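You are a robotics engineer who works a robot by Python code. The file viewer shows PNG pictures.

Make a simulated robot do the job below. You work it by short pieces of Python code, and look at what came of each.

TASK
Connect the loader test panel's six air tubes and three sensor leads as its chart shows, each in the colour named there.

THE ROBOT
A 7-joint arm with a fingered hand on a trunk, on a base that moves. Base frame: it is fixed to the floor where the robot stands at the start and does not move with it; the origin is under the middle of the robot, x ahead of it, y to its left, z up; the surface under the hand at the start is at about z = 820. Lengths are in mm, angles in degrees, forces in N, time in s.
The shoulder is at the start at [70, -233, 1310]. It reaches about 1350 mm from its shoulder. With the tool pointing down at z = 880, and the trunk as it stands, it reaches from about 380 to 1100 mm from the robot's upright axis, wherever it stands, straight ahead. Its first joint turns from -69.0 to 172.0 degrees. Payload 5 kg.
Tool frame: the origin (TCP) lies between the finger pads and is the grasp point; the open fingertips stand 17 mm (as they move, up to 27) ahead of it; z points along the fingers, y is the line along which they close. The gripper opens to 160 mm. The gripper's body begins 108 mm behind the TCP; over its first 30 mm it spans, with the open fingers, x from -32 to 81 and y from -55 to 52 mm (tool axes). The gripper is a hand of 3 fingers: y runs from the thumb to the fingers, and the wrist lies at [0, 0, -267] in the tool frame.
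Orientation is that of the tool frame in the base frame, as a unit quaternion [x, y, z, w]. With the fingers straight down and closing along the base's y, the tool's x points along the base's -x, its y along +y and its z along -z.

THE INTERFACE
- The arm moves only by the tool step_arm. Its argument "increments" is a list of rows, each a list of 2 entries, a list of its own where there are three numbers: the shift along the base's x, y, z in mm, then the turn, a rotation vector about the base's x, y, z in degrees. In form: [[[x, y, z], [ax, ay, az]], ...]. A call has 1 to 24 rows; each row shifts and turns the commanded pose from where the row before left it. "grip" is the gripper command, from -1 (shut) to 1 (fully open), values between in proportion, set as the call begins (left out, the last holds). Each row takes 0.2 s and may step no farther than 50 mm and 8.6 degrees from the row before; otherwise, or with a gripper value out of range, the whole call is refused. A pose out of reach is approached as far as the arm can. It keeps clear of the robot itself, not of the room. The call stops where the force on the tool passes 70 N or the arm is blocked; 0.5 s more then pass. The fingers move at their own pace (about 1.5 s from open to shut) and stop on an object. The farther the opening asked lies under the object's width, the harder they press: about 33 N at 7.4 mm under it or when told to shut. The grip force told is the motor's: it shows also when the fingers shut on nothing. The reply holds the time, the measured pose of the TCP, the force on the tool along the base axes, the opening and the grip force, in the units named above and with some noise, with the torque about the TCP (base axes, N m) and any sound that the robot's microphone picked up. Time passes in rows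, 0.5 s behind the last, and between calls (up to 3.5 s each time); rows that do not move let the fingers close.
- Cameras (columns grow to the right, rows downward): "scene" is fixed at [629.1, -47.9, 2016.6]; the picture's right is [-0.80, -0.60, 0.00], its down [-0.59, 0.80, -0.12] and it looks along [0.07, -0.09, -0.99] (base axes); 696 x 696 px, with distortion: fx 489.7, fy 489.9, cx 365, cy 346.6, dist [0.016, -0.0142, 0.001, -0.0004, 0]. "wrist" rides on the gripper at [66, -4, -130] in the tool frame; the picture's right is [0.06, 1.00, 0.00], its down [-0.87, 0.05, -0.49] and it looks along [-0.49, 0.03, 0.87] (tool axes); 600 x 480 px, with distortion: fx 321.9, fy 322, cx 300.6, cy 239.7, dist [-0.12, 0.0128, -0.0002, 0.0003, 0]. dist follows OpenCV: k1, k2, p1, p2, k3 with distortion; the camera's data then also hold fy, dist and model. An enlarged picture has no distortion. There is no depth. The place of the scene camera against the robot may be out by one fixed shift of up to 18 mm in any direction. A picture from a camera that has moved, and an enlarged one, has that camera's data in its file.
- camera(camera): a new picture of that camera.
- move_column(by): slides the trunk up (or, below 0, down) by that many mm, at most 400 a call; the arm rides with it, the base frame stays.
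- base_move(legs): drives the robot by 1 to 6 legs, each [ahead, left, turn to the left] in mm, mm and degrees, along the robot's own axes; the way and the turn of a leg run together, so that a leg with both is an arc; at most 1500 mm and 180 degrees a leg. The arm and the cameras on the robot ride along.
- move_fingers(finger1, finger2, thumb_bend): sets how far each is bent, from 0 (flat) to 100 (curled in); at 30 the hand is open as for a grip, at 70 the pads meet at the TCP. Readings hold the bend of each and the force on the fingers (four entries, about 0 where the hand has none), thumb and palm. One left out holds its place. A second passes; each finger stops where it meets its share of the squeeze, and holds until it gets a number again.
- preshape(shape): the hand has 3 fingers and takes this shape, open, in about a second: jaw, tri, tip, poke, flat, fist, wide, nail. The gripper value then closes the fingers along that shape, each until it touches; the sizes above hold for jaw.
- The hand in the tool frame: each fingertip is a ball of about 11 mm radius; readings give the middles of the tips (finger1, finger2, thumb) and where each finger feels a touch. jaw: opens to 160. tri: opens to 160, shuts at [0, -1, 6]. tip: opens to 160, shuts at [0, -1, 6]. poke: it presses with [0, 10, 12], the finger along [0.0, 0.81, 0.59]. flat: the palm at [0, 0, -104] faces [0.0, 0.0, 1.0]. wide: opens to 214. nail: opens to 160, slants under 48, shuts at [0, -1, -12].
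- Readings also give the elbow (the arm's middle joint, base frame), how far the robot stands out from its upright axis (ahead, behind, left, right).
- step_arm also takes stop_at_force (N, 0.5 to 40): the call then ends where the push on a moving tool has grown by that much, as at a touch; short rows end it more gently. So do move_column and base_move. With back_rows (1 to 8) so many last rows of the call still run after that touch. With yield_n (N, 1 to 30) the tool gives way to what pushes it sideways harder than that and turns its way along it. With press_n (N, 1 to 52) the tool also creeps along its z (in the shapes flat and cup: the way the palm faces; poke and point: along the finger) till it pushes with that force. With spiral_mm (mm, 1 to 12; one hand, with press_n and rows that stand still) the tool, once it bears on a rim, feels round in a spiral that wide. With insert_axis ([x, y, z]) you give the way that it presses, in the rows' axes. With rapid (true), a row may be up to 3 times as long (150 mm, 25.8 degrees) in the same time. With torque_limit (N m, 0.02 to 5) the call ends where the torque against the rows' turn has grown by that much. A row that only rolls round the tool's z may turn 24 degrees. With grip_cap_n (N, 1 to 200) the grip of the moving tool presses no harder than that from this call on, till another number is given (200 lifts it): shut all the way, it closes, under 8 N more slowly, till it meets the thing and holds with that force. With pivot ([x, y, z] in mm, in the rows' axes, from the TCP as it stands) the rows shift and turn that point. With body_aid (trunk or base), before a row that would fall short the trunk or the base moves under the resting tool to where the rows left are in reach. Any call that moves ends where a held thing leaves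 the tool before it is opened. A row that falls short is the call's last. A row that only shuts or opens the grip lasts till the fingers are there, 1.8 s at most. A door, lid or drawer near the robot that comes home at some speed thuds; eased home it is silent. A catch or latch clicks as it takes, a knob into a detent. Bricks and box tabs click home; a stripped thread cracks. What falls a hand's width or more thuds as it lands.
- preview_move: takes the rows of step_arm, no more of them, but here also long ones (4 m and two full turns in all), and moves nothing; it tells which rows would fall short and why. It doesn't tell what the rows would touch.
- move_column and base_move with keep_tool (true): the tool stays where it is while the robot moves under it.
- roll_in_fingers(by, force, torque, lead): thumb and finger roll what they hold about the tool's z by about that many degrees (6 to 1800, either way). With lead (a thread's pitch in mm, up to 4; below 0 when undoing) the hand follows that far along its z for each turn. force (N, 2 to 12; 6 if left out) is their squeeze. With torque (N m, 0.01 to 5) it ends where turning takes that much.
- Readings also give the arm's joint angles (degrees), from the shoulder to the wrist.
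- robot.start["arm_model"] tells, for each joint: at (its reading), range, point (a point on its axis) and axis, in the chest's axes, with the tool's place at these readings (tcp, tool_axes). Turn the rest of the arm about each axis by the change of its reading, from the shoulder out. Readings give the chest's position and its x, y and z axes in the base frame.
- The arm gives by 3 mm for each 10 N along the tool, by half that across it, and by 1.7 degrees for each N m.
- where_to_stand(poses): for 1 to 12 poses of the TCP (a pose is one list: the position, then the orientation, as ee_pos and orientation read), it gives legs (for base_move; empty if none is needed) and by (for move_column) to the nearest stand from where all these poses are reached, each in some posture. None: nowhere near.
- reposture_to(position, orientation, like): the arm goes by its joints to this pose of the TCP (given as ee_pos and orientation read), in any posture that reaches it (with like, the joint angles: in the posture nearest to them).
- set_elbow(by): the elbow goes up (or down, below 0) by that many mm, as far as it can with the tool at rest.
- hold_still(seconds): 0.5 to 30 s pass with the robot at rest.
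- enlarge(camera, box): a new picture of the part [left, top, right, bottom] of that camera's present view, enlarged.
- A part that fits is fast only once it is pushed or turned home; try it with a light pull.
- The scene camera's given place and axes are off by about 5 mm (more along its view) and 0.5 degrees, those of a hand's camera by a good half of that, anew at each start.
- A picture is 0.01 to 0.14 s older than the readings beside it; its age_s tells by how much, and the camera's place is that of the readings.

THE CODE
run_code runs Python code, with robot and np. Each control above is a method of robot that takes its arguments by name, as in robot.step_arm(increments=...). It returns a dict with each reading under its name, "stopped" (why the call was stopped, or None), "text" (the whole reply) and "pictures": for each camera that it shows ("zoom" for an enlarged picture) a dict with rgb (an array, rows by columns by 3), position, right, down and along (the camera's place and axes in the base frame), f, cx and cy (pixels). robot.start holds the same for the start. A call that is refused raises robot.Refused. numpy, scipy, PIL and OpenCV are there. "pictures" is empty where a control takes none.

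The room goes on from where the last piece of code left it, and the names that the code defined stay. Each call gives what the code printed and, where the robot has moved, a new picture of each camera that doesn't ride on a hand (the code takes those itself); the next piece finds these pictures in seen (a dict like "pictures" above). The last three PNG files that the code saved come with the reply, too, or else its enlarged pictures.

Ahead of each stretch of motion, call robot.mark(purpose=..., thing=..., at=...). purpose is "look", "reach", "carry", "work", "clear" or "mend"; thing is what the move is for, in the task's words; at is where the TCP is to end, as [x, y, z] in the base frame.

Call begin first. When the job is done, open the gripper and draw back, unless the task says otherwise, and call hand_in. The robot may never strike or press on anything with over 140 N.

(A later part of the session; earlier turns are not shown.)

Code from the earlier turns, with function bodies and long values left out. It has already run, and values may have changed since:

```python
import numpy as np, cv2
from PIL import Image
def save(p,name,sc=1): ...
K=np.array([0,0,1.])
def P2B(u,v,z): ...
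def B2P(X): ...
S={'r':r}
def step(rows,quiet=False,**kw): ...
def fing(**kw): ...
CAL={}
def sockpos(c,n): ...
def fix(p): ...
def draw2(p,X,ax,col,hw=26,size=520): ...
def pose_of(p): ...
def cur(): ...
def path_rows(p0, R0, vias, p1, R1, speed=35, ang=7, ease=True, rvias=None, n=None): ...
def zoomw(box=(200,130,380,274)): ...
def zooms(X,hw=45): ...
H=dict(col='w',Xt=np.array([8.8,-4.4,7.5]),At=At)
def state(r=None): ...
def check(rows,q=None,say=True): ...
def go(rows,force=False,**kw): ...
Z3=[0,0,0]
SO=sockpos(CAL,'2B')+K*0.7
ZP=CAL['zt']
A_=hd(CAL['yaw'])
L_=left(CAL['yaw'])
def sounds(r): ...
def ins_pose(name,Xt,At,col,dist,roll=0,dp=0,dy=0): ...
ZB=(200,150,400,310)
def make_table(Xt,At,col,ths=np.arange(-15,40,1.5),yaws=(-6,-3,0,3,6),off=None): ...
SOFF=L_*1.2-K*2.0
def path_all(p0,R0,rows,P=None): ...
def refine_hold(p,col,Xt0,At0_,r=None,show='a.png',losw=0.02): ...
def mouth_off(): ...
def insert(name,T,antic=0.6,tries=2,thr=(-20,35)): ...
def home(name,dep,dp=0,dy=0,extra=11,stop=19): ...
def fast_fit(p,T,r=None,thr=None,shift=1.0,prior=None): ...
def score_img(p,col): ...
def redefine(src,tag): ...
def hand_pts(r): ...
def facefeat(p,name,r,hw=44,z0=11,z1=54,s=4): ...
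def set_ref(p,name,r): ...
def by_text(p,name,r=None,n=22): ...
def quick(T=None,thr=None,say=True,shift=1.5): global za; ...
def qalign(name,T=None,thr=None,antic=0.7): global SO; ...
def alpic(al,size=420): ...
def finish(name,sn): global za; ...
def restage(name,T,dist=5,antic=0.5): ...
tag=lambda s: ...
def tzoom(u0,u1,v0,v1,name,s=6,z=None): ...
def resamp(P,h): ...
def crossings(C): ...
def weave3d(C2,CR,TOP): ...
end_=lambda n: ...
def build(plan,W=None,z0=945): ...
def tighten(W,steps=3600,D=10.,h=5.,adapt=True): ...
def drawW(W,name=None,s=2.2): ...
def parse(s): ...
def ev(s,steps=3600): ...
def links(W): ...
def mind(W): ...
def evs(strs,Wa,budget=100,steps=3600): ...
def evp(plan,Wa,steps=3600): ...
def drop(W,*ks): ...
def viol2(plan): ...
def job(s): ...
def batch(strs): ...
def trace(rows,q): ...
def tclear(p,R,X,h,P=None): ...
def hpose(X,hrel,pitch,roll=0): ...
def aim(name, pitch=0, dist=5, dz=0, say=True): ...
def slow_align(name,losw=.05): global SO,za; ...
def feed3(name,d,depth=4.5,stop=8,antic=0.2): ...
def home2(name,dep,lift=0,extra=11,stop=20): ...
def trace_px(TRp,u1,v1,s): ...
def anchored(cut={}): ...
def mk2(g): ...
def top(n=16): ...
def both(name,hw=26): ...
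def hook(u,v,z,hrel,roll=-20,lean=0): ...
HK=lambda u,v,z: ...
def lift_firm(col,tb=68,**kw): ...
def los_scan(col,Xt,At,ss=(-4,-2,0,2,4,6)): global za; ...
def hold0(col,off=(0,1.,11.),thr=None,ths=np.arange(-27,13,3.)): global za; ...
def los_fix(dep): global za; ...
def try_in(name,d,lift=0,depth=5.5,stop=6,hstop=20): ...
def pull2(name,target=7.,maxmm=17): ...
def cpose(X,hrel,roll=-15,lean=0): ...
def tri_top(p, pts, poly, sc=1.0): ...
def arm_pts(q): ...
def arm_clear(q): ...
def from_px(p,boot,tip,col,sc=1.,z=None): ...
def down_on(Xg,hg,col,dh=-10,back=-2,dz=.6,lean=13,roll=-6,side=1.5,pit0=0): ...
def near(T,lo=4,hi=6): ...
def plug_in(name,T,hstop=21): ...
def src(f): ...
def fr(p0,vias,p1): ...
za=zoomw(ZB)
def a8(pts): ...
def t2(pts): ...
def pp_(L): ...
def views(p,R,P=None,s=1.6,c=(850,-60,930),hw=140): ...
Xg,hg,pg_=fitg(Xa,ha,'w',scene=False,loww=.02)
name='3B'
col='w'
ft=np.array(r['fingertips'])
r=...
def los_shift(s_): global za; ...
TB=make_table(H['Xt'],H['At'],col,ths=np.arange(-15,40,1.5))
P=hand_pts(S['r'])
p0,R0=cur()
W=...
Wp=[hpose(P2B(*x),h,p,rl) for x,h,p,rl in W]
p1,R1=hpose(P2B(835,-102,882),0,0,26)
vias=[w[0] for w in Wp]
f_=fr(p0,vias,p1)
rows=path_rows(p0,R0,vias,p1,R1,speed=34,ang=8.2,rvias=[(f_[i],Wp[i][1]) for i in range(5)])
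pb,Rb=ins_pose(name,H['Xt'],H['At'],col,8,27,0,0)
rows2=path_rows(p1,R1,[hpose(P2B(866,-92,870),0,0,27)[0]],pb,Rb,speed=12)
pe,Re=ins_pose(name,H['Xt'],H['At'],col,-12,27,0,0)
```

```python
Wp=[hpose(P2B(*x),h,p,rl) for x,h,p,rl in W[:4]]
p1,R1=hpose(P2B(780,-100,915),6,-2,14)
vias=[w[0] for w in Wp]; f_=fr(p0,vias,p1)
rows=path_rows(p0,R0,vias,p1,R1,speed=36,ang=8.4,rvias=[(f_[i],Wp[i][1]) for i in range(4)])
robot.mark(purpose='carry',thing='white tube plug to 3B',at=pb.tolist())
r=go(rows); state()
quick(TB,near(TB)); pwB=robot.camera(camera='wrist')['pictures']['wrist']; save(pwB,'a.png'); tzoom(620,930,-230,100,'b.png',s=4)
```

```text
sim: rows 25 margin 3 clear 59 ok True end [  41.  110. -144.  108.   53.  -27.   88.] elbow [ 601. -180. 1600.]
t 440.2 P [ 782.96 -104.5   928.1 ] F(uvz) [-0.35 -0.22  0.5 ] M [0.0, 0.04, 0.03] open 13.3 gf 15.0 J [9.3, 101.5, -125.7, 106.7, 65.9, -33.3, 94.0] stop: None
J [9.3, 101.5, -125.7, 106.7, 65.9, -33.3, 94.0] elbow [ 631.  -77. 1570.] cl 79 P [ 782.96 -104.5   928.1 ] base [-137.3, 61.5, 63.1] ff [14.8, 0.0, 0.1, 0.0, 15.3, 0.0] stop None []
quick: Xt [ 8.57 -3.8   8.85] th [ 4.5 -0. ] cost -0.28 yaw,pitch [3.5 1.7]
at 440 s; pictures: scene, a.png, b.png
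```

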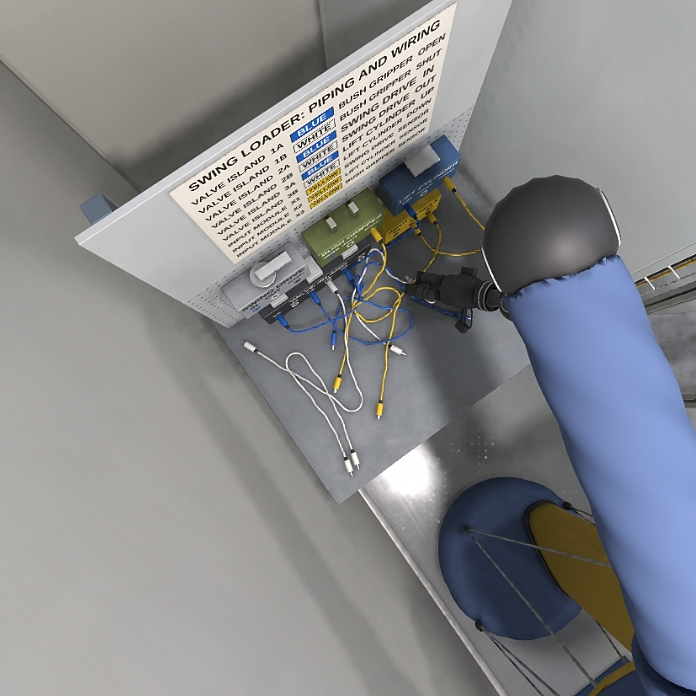

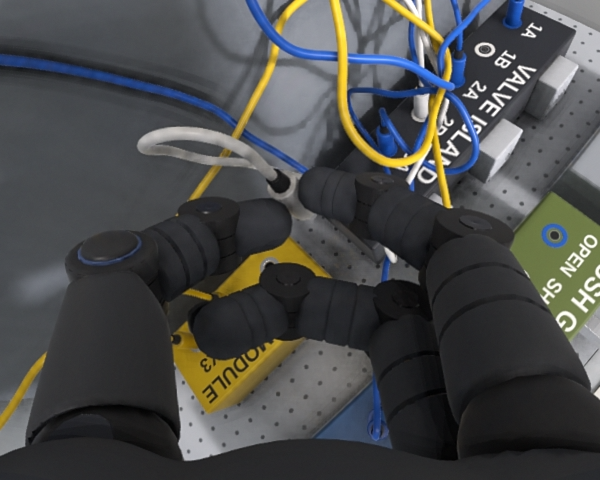

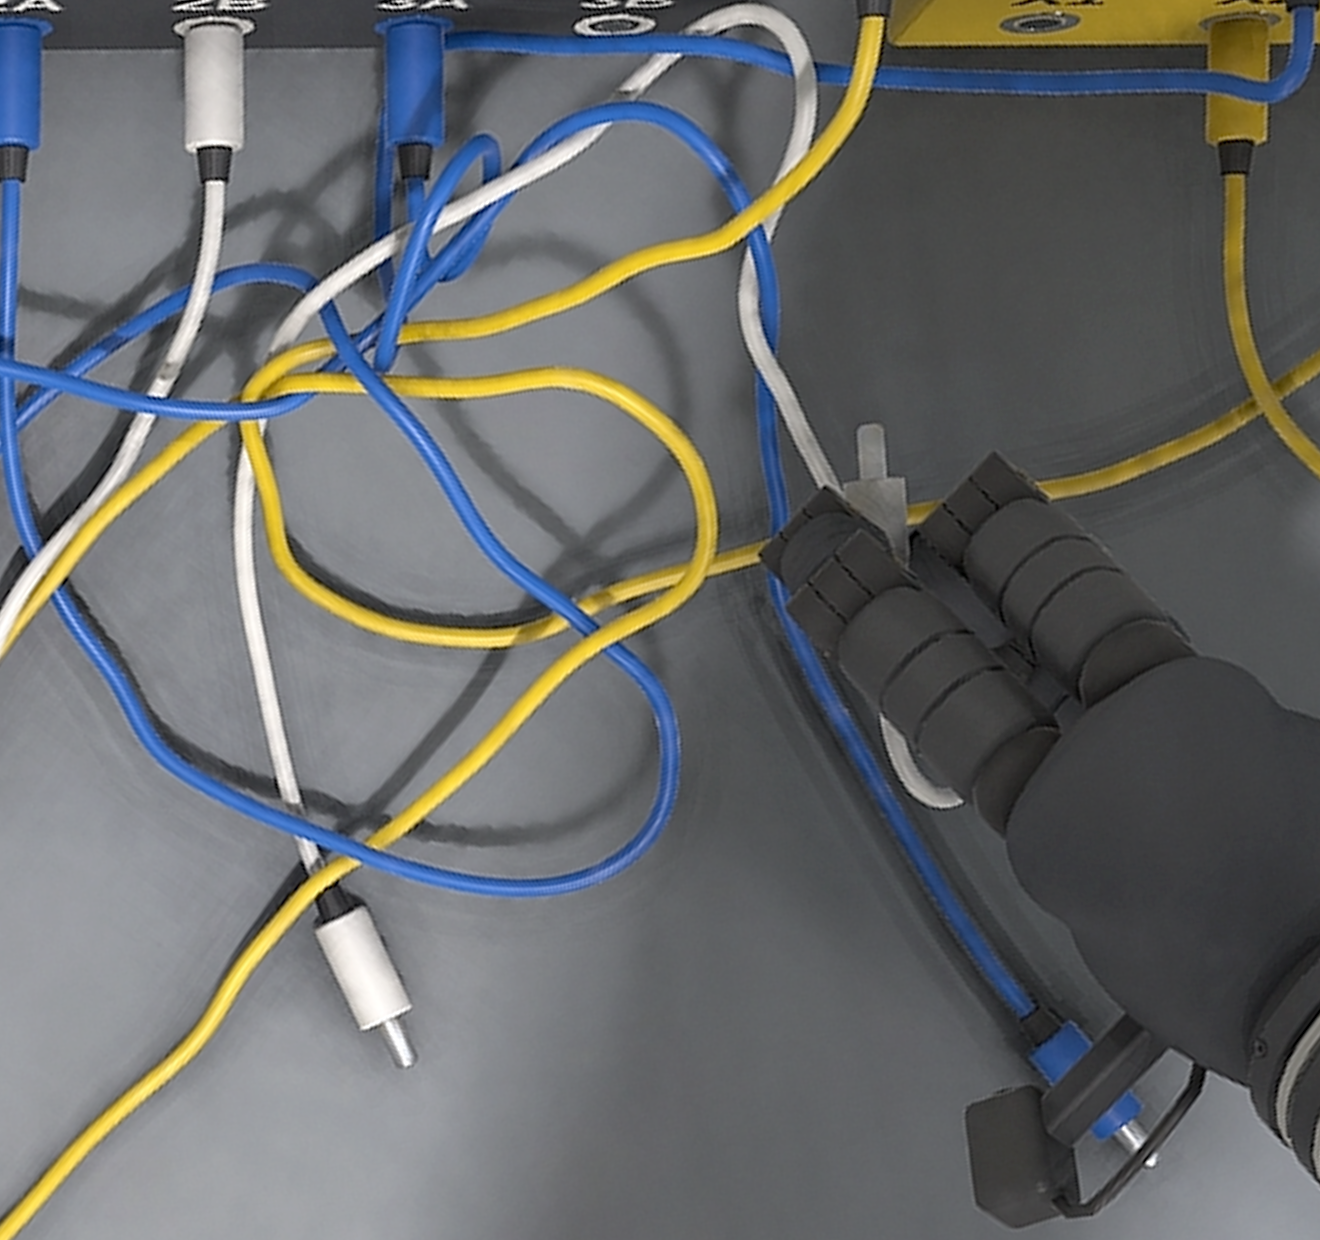

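```python
print('B2b'); 
def b4(pts): return [(930-y/4,100-x/4) for x,y in pts]
tri_top(pwB,[(100,70),(170,90),(215,112),(260,145),(300,168)],b4([(640,110),(700,140),(745,200),(768,280),(765,400),(778,550),(800,640),(880,790),(950,920),(1030,1015)]),1.)
print('X3s'); tri_top(pwB,[(280,25),(262,80),(238,130),(200,190)],b4([(300,580),(400,630),(520,640),(620,597),(760,555),(910,515),(1100,485),(1250,410)]),1.)
p0,R0=cur(); P=hand_pts(S['r'])
p1,R1=hpose(P2B(862,-104,872),0,0,26)
rows=path_rows(p0,R0,[hpose(P2B(825,-106,895),2,0,22)[0]],p1,R1,speed=20,ang=6)
ok,q=check(rows); path_all(p0,R0,rows,P)
```

```text
B2b
(100, 70) [ 728.7 -119.7  818.4] 4.0 z 818.0 864.0
(170, 90) [ 764.1 -101.3  818.2] 3.6 z 818.0 863.0
(215, 112) [765.7 -94.  856.7] 0.0 z 849.0 876.0
(260, 145) [ 707.3 -101.1  944.4] 0.0 z 858.0 950.0
(300, 168) [ 698.2 -101.1  962.4] 0.1 z 829.0 966.0
X3s
(280, 25) [769.9 -30.9 836.4] 0.1 z 835.0 838.0
(262, 80) [780.7 -60.2 847.2] 0.2 z 846.0 849.0
(238, 130) [788.6 -90.1 854.3] 0.2 z 853.0 855.0
(200, 190) [ 798.1 -131.   857.1] 0.3 z 856.0 858.0
sim: rows 6 margin 15 clear 48 ok True end [  10.   93. -130.   89.   69.  -32.  115.] elbow [ 646.  -74. 1488.]
0 [ 792. -107.  924.] box (99, None) wall 168 tab 75 {} {}
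1 [ 808. -111.  915.] box (98.5, 'f2m') wall 162 tab 65 {} {}
2 [ 825. -114.  906.] box (82.9, 'thtip') wall 158 tab 55 {} {'GS': (18, 'thd'), 'W3': (19, 'f1d')}
3 [ 841. -114.  896.] box (66.7, 'thtip') wall 156 tab 45 {} {'UP': (21, 'f2m'), 'GS': (12, 'thmid'), 'W3': (20, 'f1d')}
4 [ 857. -113.  886.] box (49.0, 'f2m') wall 155 tab 34 {} {'UP': (17, 'f1m'), 'GS': (4, 'thmid'), 'W3': (17, 'f1m')}
5 [ 863. -112.  882.] box (41.6, 'f2m') wall 155 tab 29 {} {'UP': (15, 'f1m'), 'GS': (2, 'thm'), 'W3': (14, 'f1m'), 'X2': (23, 'thm')}
at 440 s; pictures: none, as the robot has not moved
```

```python
r=go(rows); state()
quick(TB,near(TB)); pwB=robot.camera(camera='wrist')['pictures']['wrist']; save(pwB,'a.png'); tzoom(680,930,-230,100,'b.png',s=4)
```

```text
sim: rows 6 margin 15 clear 48 ok True end [  10.   93. -130.   89.   69.  -32.  115.] elbow [ 646.  -74. 1488.]
t 441.8 P [ 863.   -112.92  880.9 ] F(uvz) [-0.52 -0.69  0.4 ] M [0.03, -0.01, 0.03] open 13.3 gf 15.3 J [5.9, 92.9, -126.1, 88.9, 69.4, -32.2, 114.9] stop: None
J [5.9, 92.9, -126.1, 88.9, 69.4, -32.2, 114.9] elbow [ 644.  -69. 1490.] cl 47 P [ 863.   -112.92  880.9 ] base [-137.3, 61.5, 63.1] ff [14.7, 0.0, 0.0, 0.0, 15.0, 0.1] stop None []
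quick: Xt [ 8.56 -3.8   8.85] th [ 4.5 -0. ] cost -0.36 yaw,pitch [-0.1  0.1]
at 442 s; pictures: scene, a.png, b.png
```

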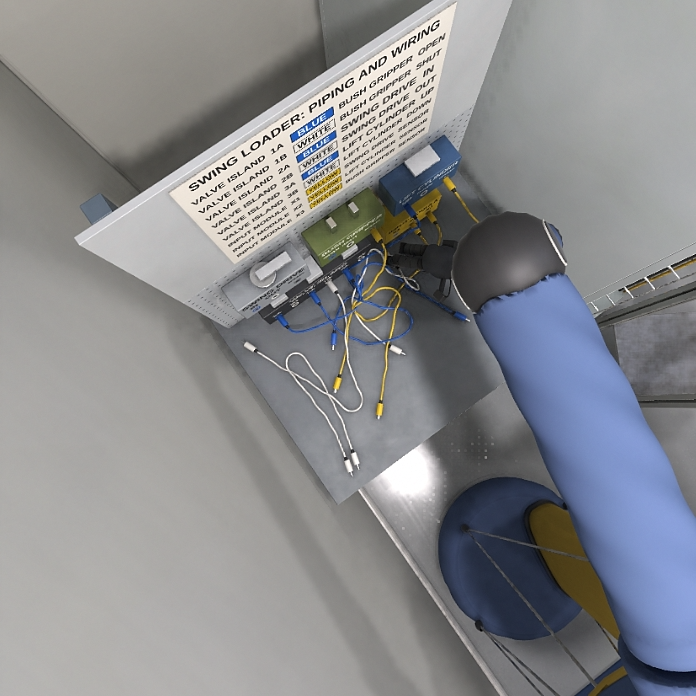

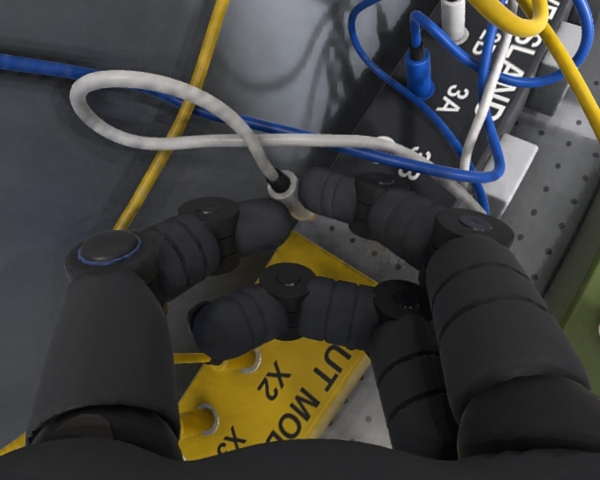

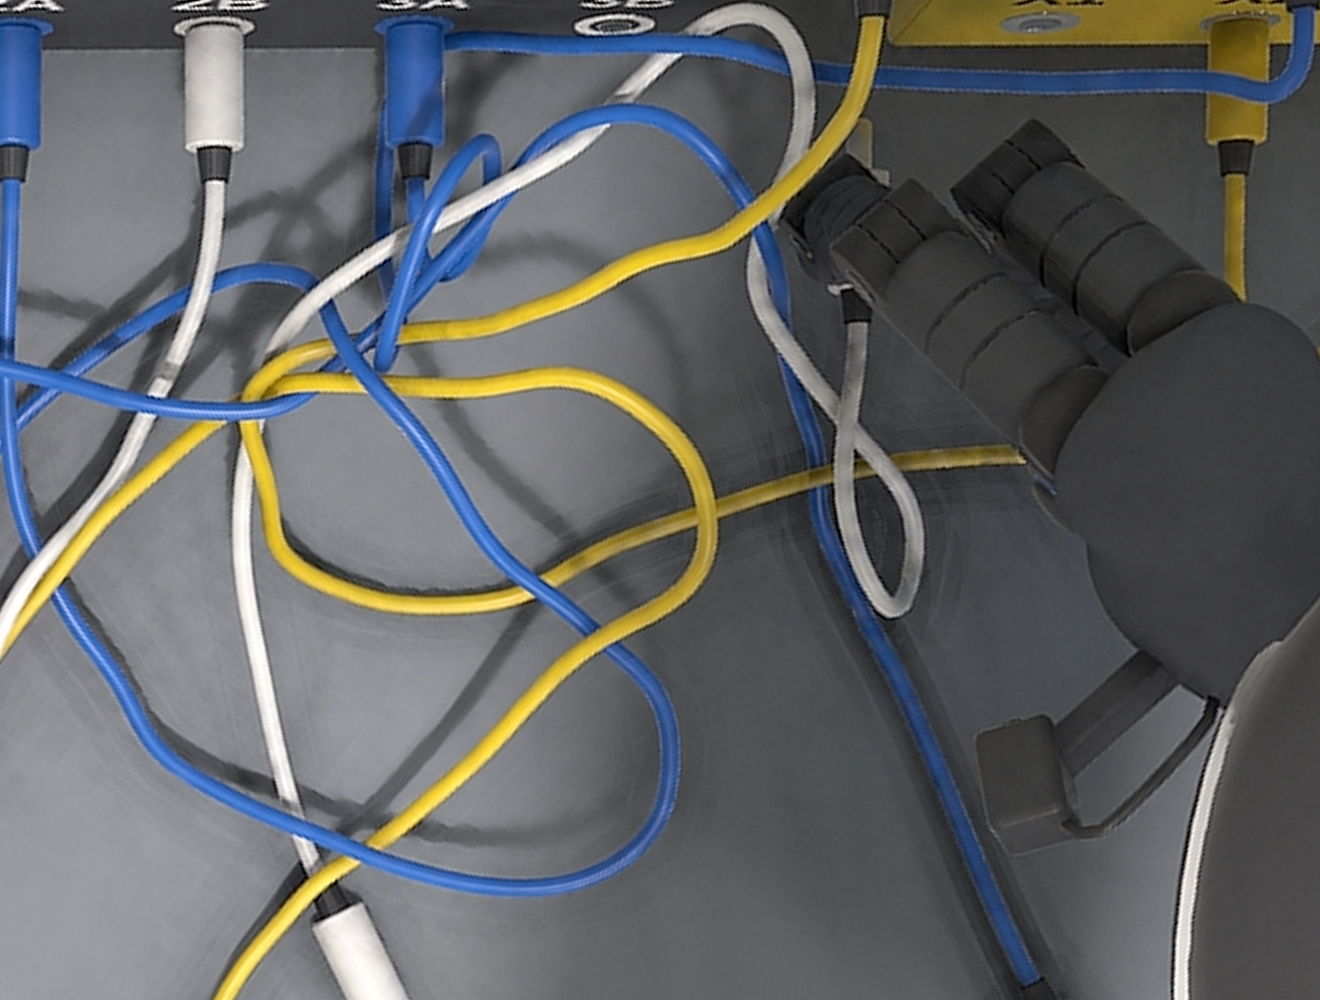

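```python
p0,R0=cur()
pb,Rb=ins_pose(name,H['Xt'],H['At'],col,8,26,0,0); pb+=SOFF+K*1
rows=path_rows(p0,R0,[hpose(P2B(874,-88,869),0,0,26)[0],hpose(P2B(877,-62,869),0,0,26)[0]],pb,Rb,speed=13,ang=6)
r=go(rows); state()
d=qalign(name,TB); zs=both(name); save(robot.camera(camera='wrist')['pictures']['wrist'],'c.png'); tzoom(680,930,-230,100,'b.png',s=4)
```

```text
sim: rows 6 margin 15 clear 50 ok True end [  10.   96. -121.   91.   61.  -30.  114.] elbow [ 646.  -76. 1516.]
t 443.8 P [877.47 -53.41 883.5 ] F(uvz) [-0.16  0.16  0.2 ] M [0.04, 0.01, -0.01] open 13.3 gf 14.9 J [9.2, 96.4, -120.0, 91.7, 60.6, -30.0, 114.3] stop: None
J [9.2, 96.4, -120.0, 91.7, 60.6, -30.0, 114.3] elbow [ 639.  -69. 1522.] cl 106 P [877.47 -53.41 883.5 ] base [-137.3, 61.5, 63.1] ff [14.8, 0.0, 0.0, 0.0, 15.3, 0.1] stop None []
quick: Xt [ 8.61 -3.96  8.81] th [6. 0.] cost -0.27 yaw,pitch [-1.1  1. ]
socket by text 0.79 off [-0.    1.57  0.48] socket-tip [8.47 1.35 0.25]
at 444 s; pictures: scene, a.png, c.png, b.png
```

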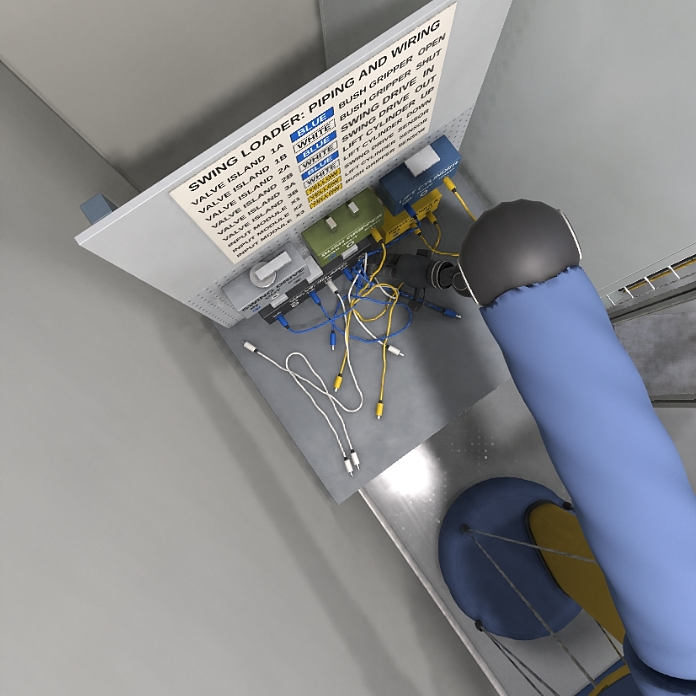

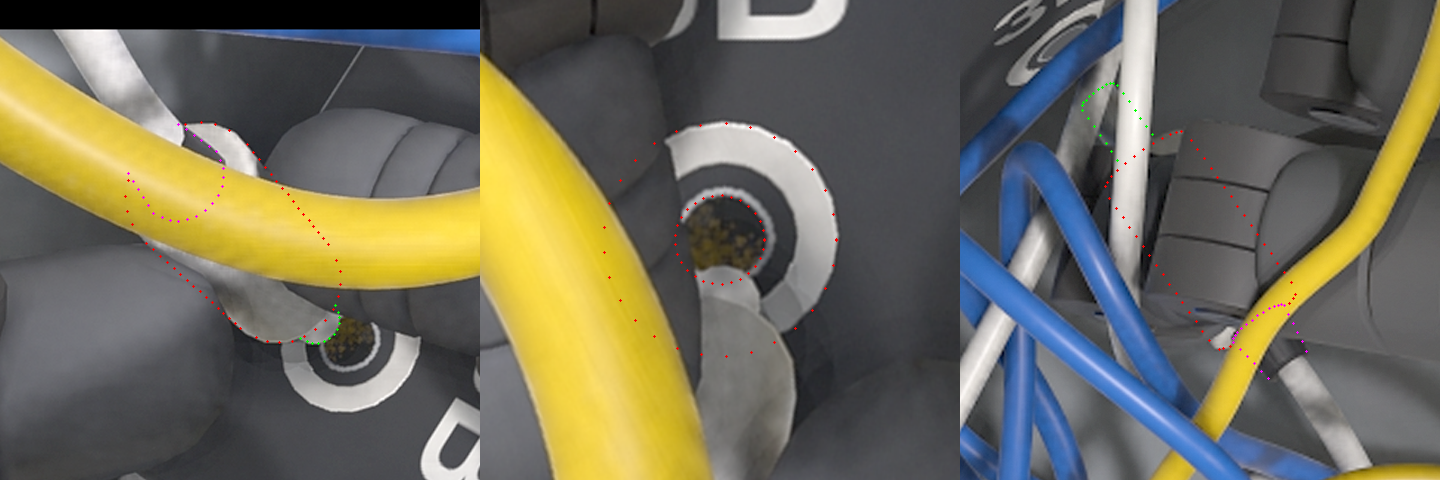

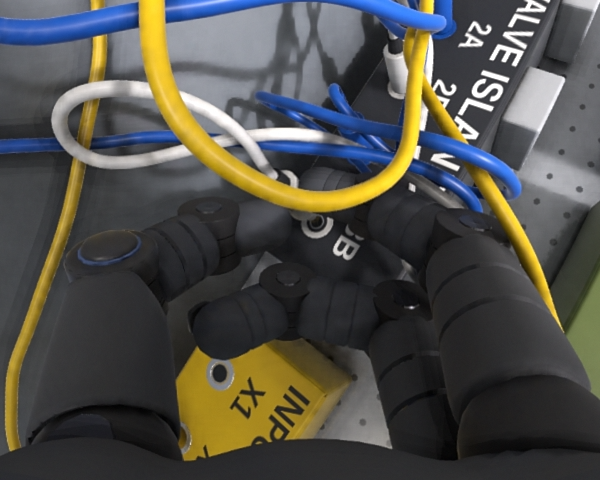

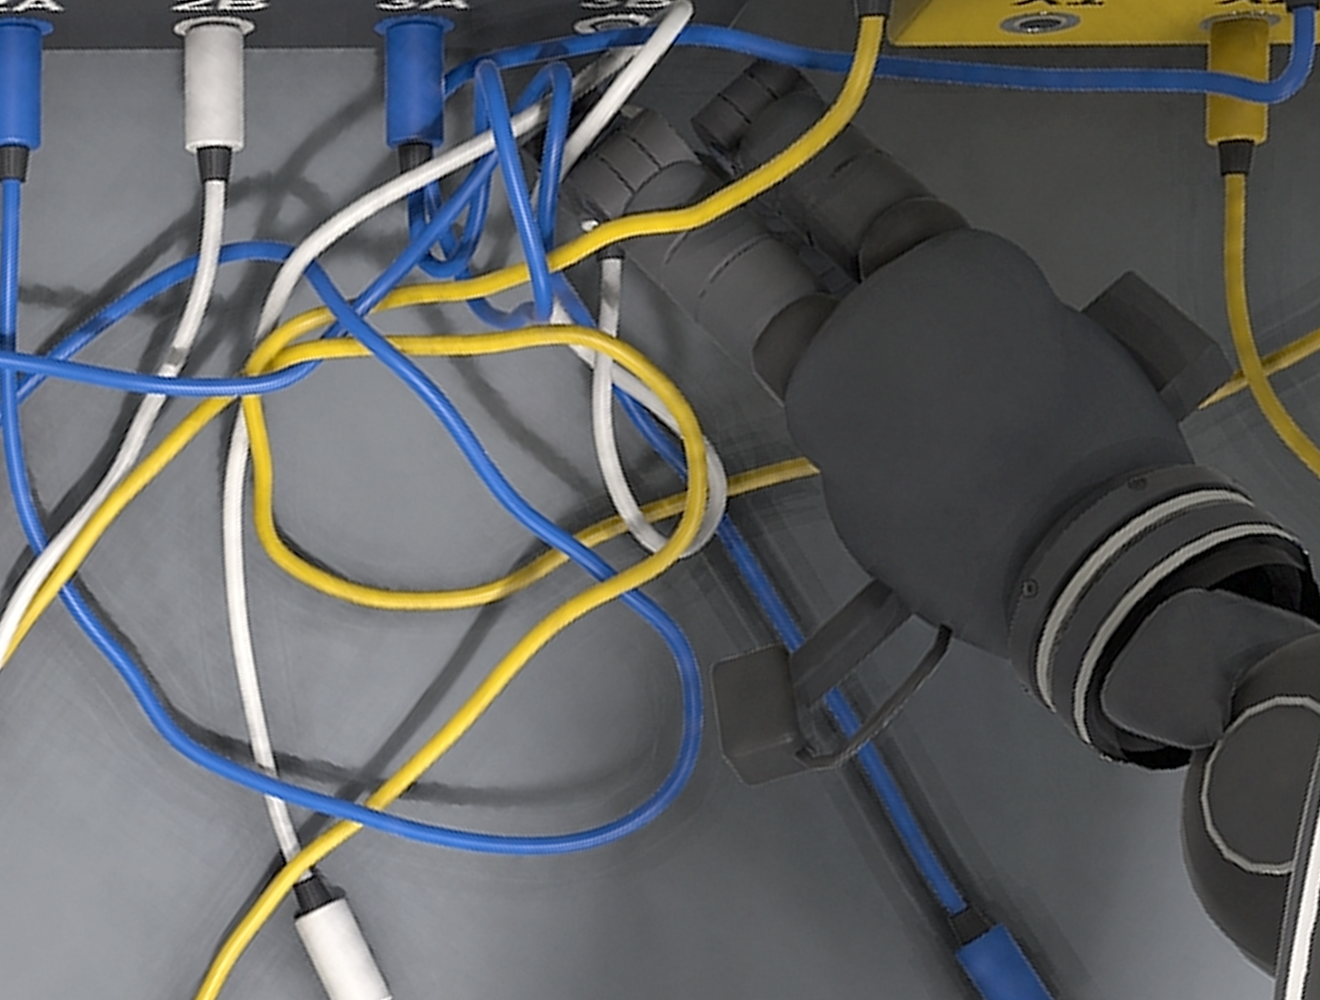

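```python
robot.mark(purpose='work',thing='white tube plug into 3B',at=(cur()[0]+A_*21).tolist())
d=qalign(name,TB,antic=0); S['al0']=S['al']
dep,F,r=feed3(name,d,depth=5,stop=7,antic=0.1); S['dep']=dep
d=qalign(name,TB,antic=0); zs=both(name)
```

```text
quick: Xt [ 8.52 -3.79  8.75] th [ 6. -0.] cost -0.32 yaw,pitch [-1.1  1. ]
socket by text 0.8 off [-0.   -0.    0.08] socket-tip [ 8.35 -0.09 -0.37]
t 445.9 P [886.53 -54.54 881.5 ] F(uvz) [-0.96 -0.93  0.1 ] M [0.02, -0.01, 0.03] open 12.6 gf 15.2 J [9.1, 96.2, -119.8, 90.5, 59.9, -29.6, 115.4] stop: stopped in row 7: the force on the tool changed by as much as was asked; the commanded pose now lies on the row's line, as far along as the tool got
   fed [ 7.6  1.2 -0.4] pin depth by hand -0.7 F 1.0 ff [14.6, 0.0, 0.0, 0.0, 14.7, 0.0] []
quick: Xt [ 8.59 -5.61  8.79] th [ 7.5 -0. ] cost -0.25 yaw,pitch [-2.1  2. ]
socket by text 0.67 off [-0.    2.5   0.44] socket-tip [1.56 2.38 1.32]
at 446 s; pictures: scene, a.png
```

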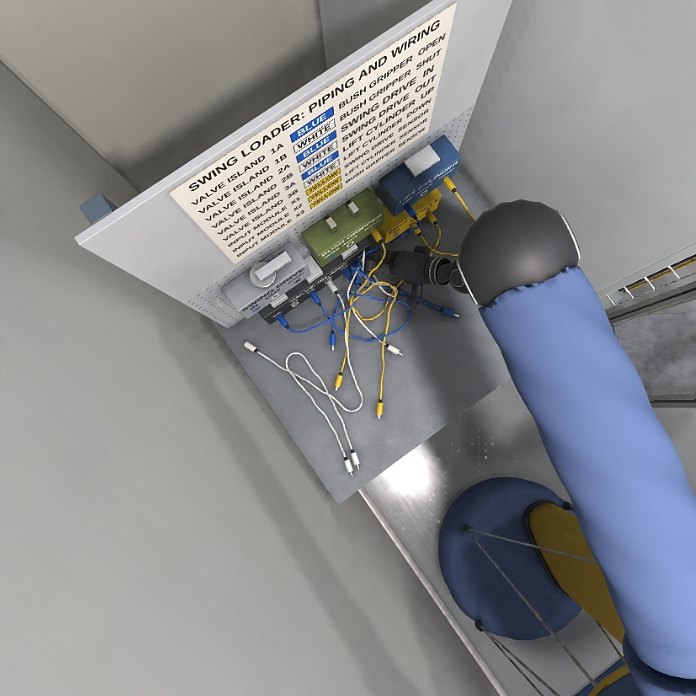

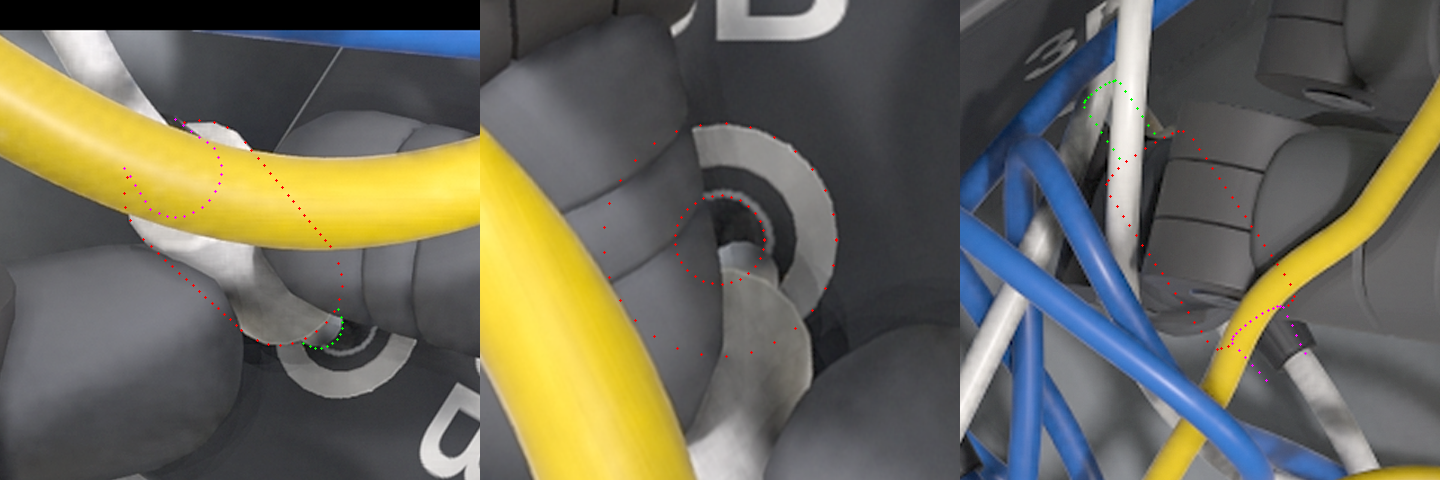

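```python
r=step([[(-A_*1.2+L_*.8+K*.8).tolist(),Z3],[(L_*1.4+K*1.4).tolist(),Z3]]); print(r['finger forces'],r['fingertips'])
d=qalign(name,TB,antic=0); zs=both(name); Image.fromarray(alpic(S['al'],720)).save('c.png')
```

```text
t 449.5 P [884.59 -53.37 885.7 ] F(uvz) [ 0.05 -0.51  0.3 ] M [0.0, -0.03, 0.05] open 10.7 gf 14.0 J [9.2, 96.6, -119.5, 91.0, 59.7, -29.5, 115.1] stop: None
[14.0, 0.0, 0.0, 0.0, 14.2, 0.0] [[15.0, 4.4, 0.5], [-14.9, -25.5, -52.4], [-0.2, -15.8, -3.6]]
quick: Xt [ 8.26 -6.51  8.39] th [11.24  1.25] cost -0.26 yaw,pitch [-3.6  5.7]
socket by text 0.73 off [-0.    0.26  0.71] socket-tip [ 2.23  1.04 -2.38]
at 450 s; pictures: scene, a.png, c.png
```

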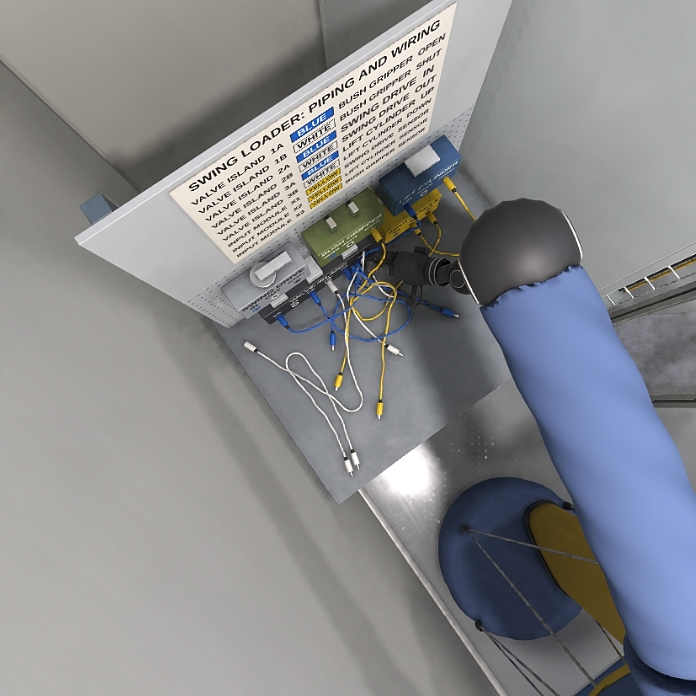

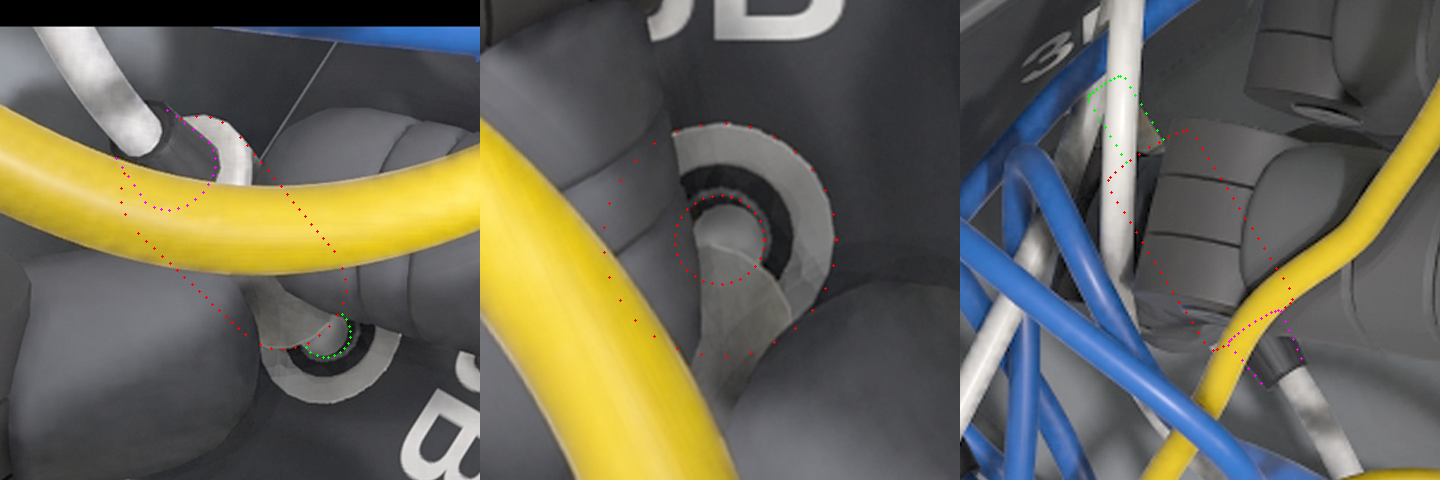

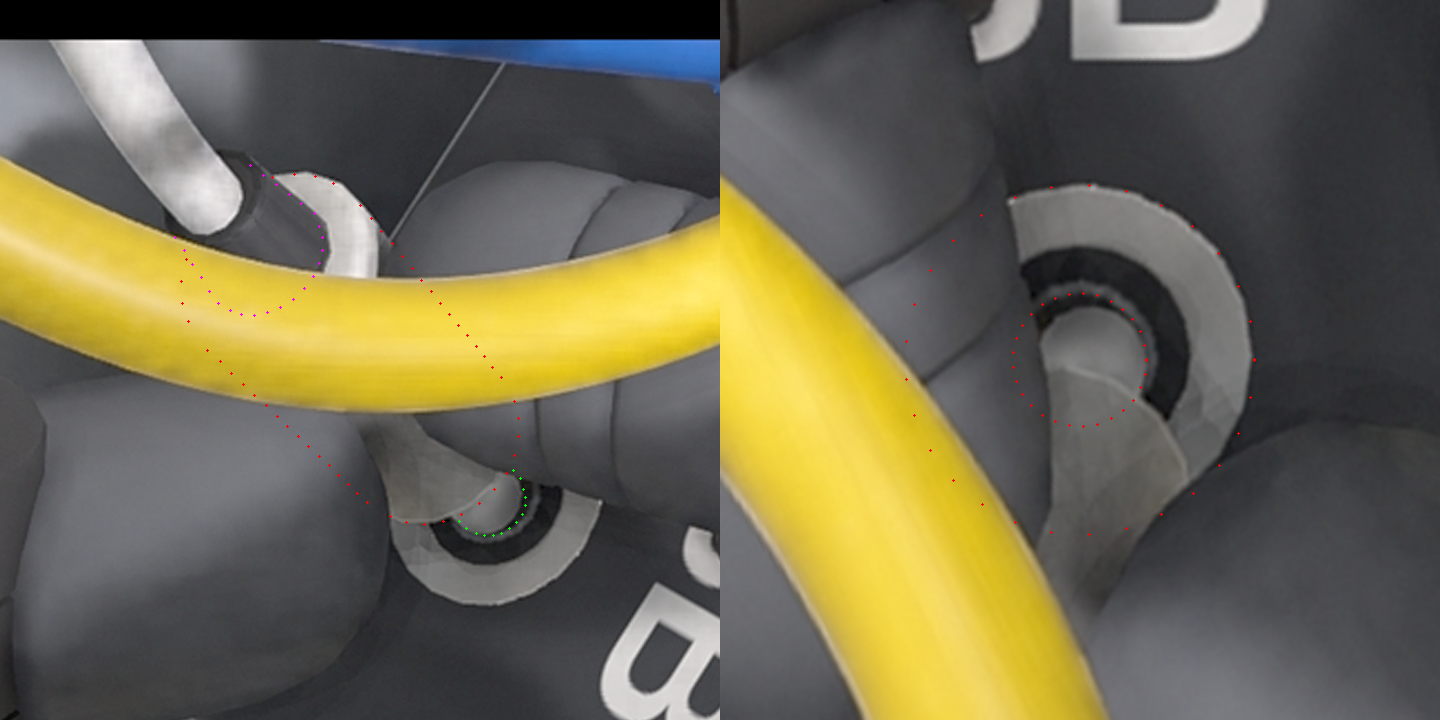

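```python
za=zoomw(ZB); state(); print(S['r']['fingertips'])
rows=[[(A_*1.4+L_*.8-K*.9).tolist(),Z3],[(A_*1.4+L_*.4-K*.9).tolist(),Z3],[(A_*1.5-K*.1).tolist(),Z3],[(A_*1.5).tolist(),Z3],[(A_*1.5).tolist(),Z3],[(A_*1.5).tolist(),Z3]]
t0=cur()[0]; r=step(rows,stop_at_force=7); print(B2P(cur()[0]-t0),r['finger forces'],r['fingertips'],sounds(r))
d=qalign(name,TB,antic=0); zs=both(name); Image.fromarray(alpic(S['al'],720)).save('c.png')
```

```text
J [9.2, 96.6, -119.5, 91.0, 59.7, -29.5, 115.1] elbow [ 641.  -67. 1523.] cl 108 P [884.59 -53.37 885.7 ] base [-137.3, 61.5, 63.1] ff [14.0, 0.0, 0.0, 0.0, 14.2, 0.0] stop None []
[[15.0, 4.4, 0.5], [-14.9, -25.5, -52.4], [-0.2, -15.8, -3.6]]
t 451.6 P [892.73 -50.59 883.5 ] F(uvz) [-1.77  0.28  0.5 ] M [0.01, 0.01, 0.02] open 10.8 gf 14.5 J [9.3, 96.5, -119.2, 90.2, 59.0, -29.1, 115.8] stop: stopped in row 6: the force on the tool changed by as much as was asked; the commanded pose now lies on the row's line, as far along as the tool got
[ 6.78  2.57 -1.49] [14.1, 0.0, 0.0, 0.1, 15.3, 0.1] [[15.0, 4.4, 0.5], [-14.9, -25.5, -52.4], [-0.2, -15.8, -3.6]] []
quick: Xt [ 8.07 -6.95  8.19] th [13.49  0.14] cost -0.29 yaw,pitch [-5.9  6.5]
socket by text 0.71 off [-0.    1.13  1.41] socket-tip [-4.21  0.84 -0.37]
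at 452 s; pictures: scene, a.png, c.png
```

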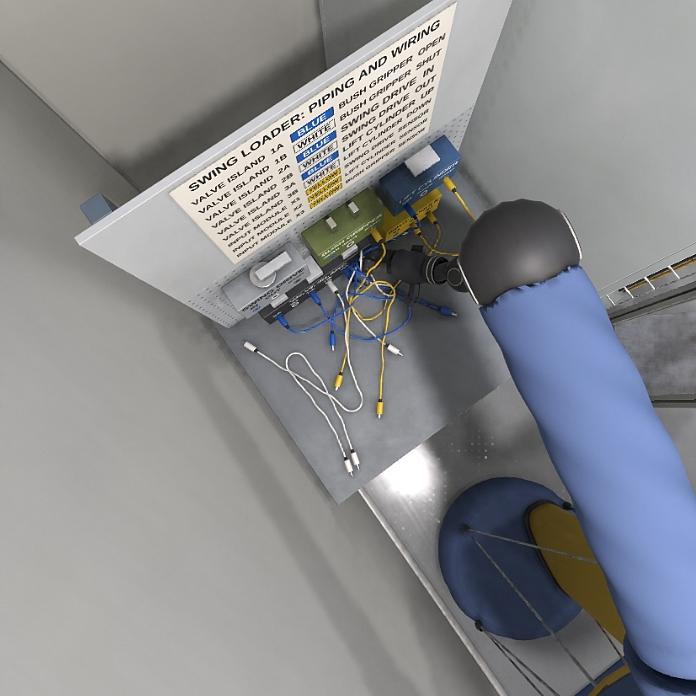

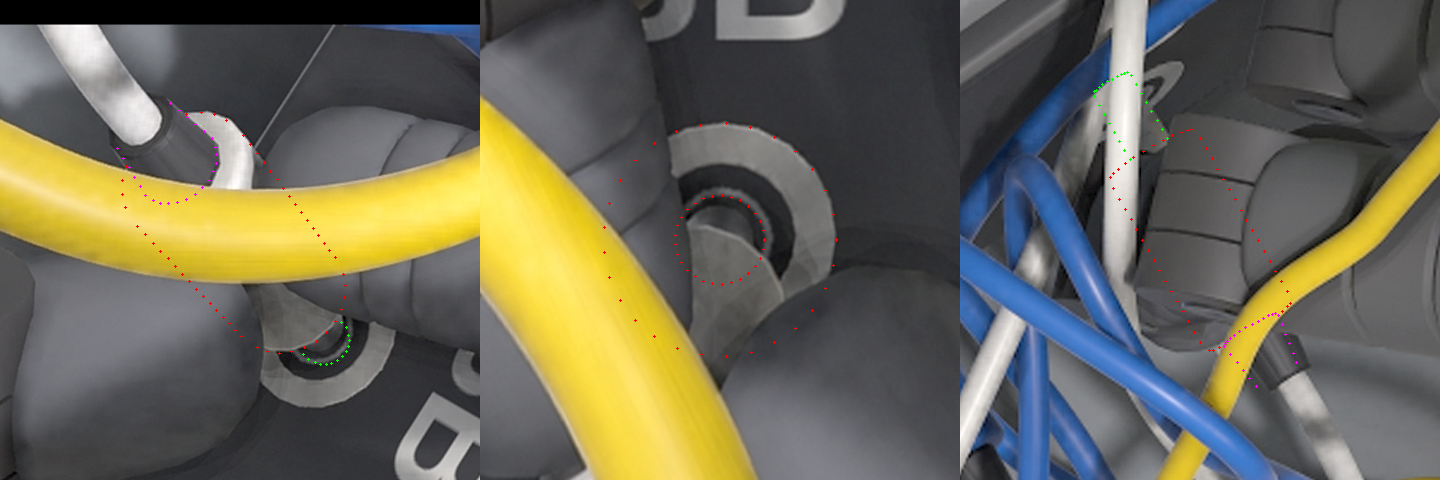

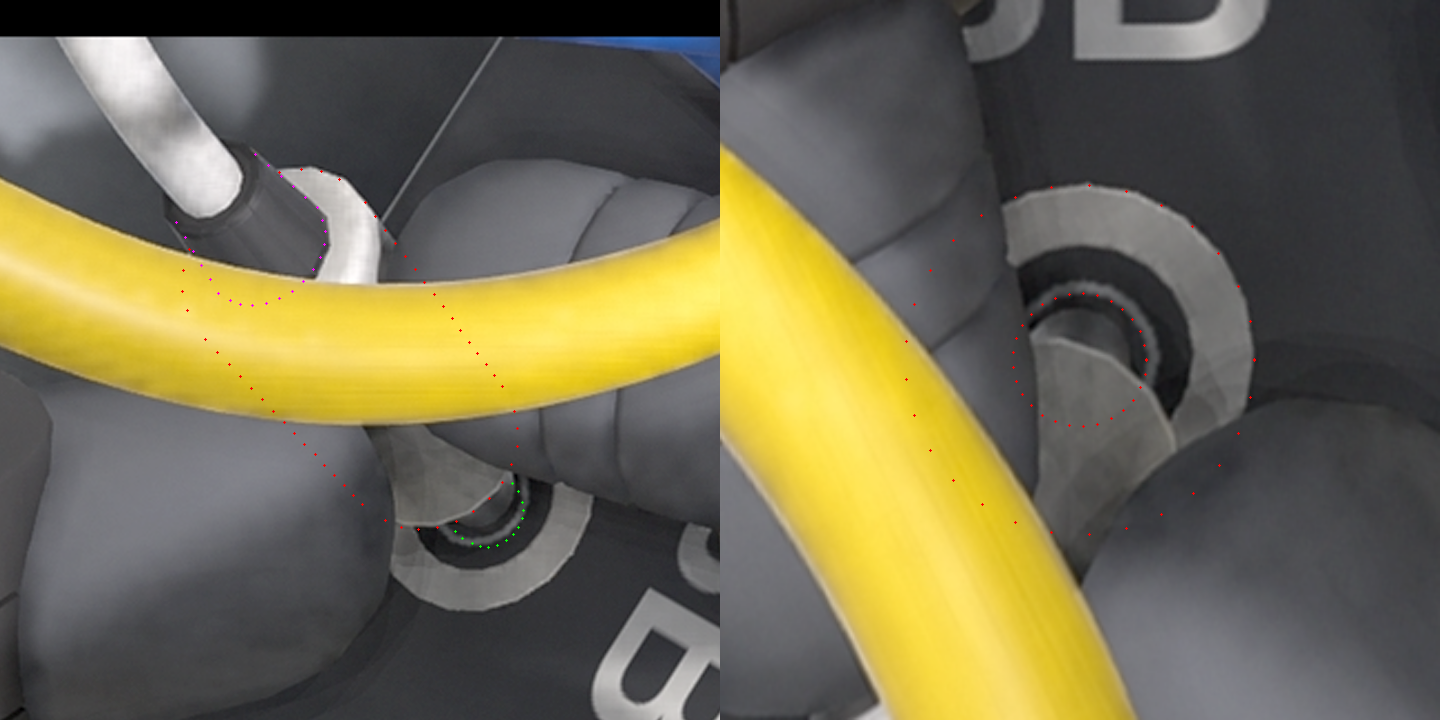

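```python
t,R=cur(); rv=K*5.5+L_*5.5
piv=SO+A_*1-t
r=step([[(A_*.6).tolist(),(rv/2).tolist()]]*2,pivot=piv.tolist()); print(r['finger forces'],r['fingertips'])
d=qalign(name,TB,antic=0); zs=both(name); Image.fromarray(alpic(S['al'],720)).save('c.png')
```

```text
t 452.4 P [893.59 -50.32 885.  ] F(uvz) [-4.06  0.92 -0.4 ] M [0.03, -0.01, 0.09] open 10.7 gf 16.0 J [8.1, 96.9, -119.6, 86.5, 59.5, -19.5, 118.5] stop: None
[16.7, 0.0, 0.0, 0.0, 15.9, 0.0] [[15.0, 4.4, 0.5], [-14.9, -25.5, -52.4], [-0.2, -15.8, -3.6]]
quick: Xt [ 8.15 -6.64  8.02] th [15.  3.] cost -0.44 yaw,pitch [0.8 4.4]
socket by text 0.69 off [-0.    0.49 -0.7 ] socket-tip [-5.31 -0.52 -1.19]
at 453 s; pictures: scene, a.png, c.png
```

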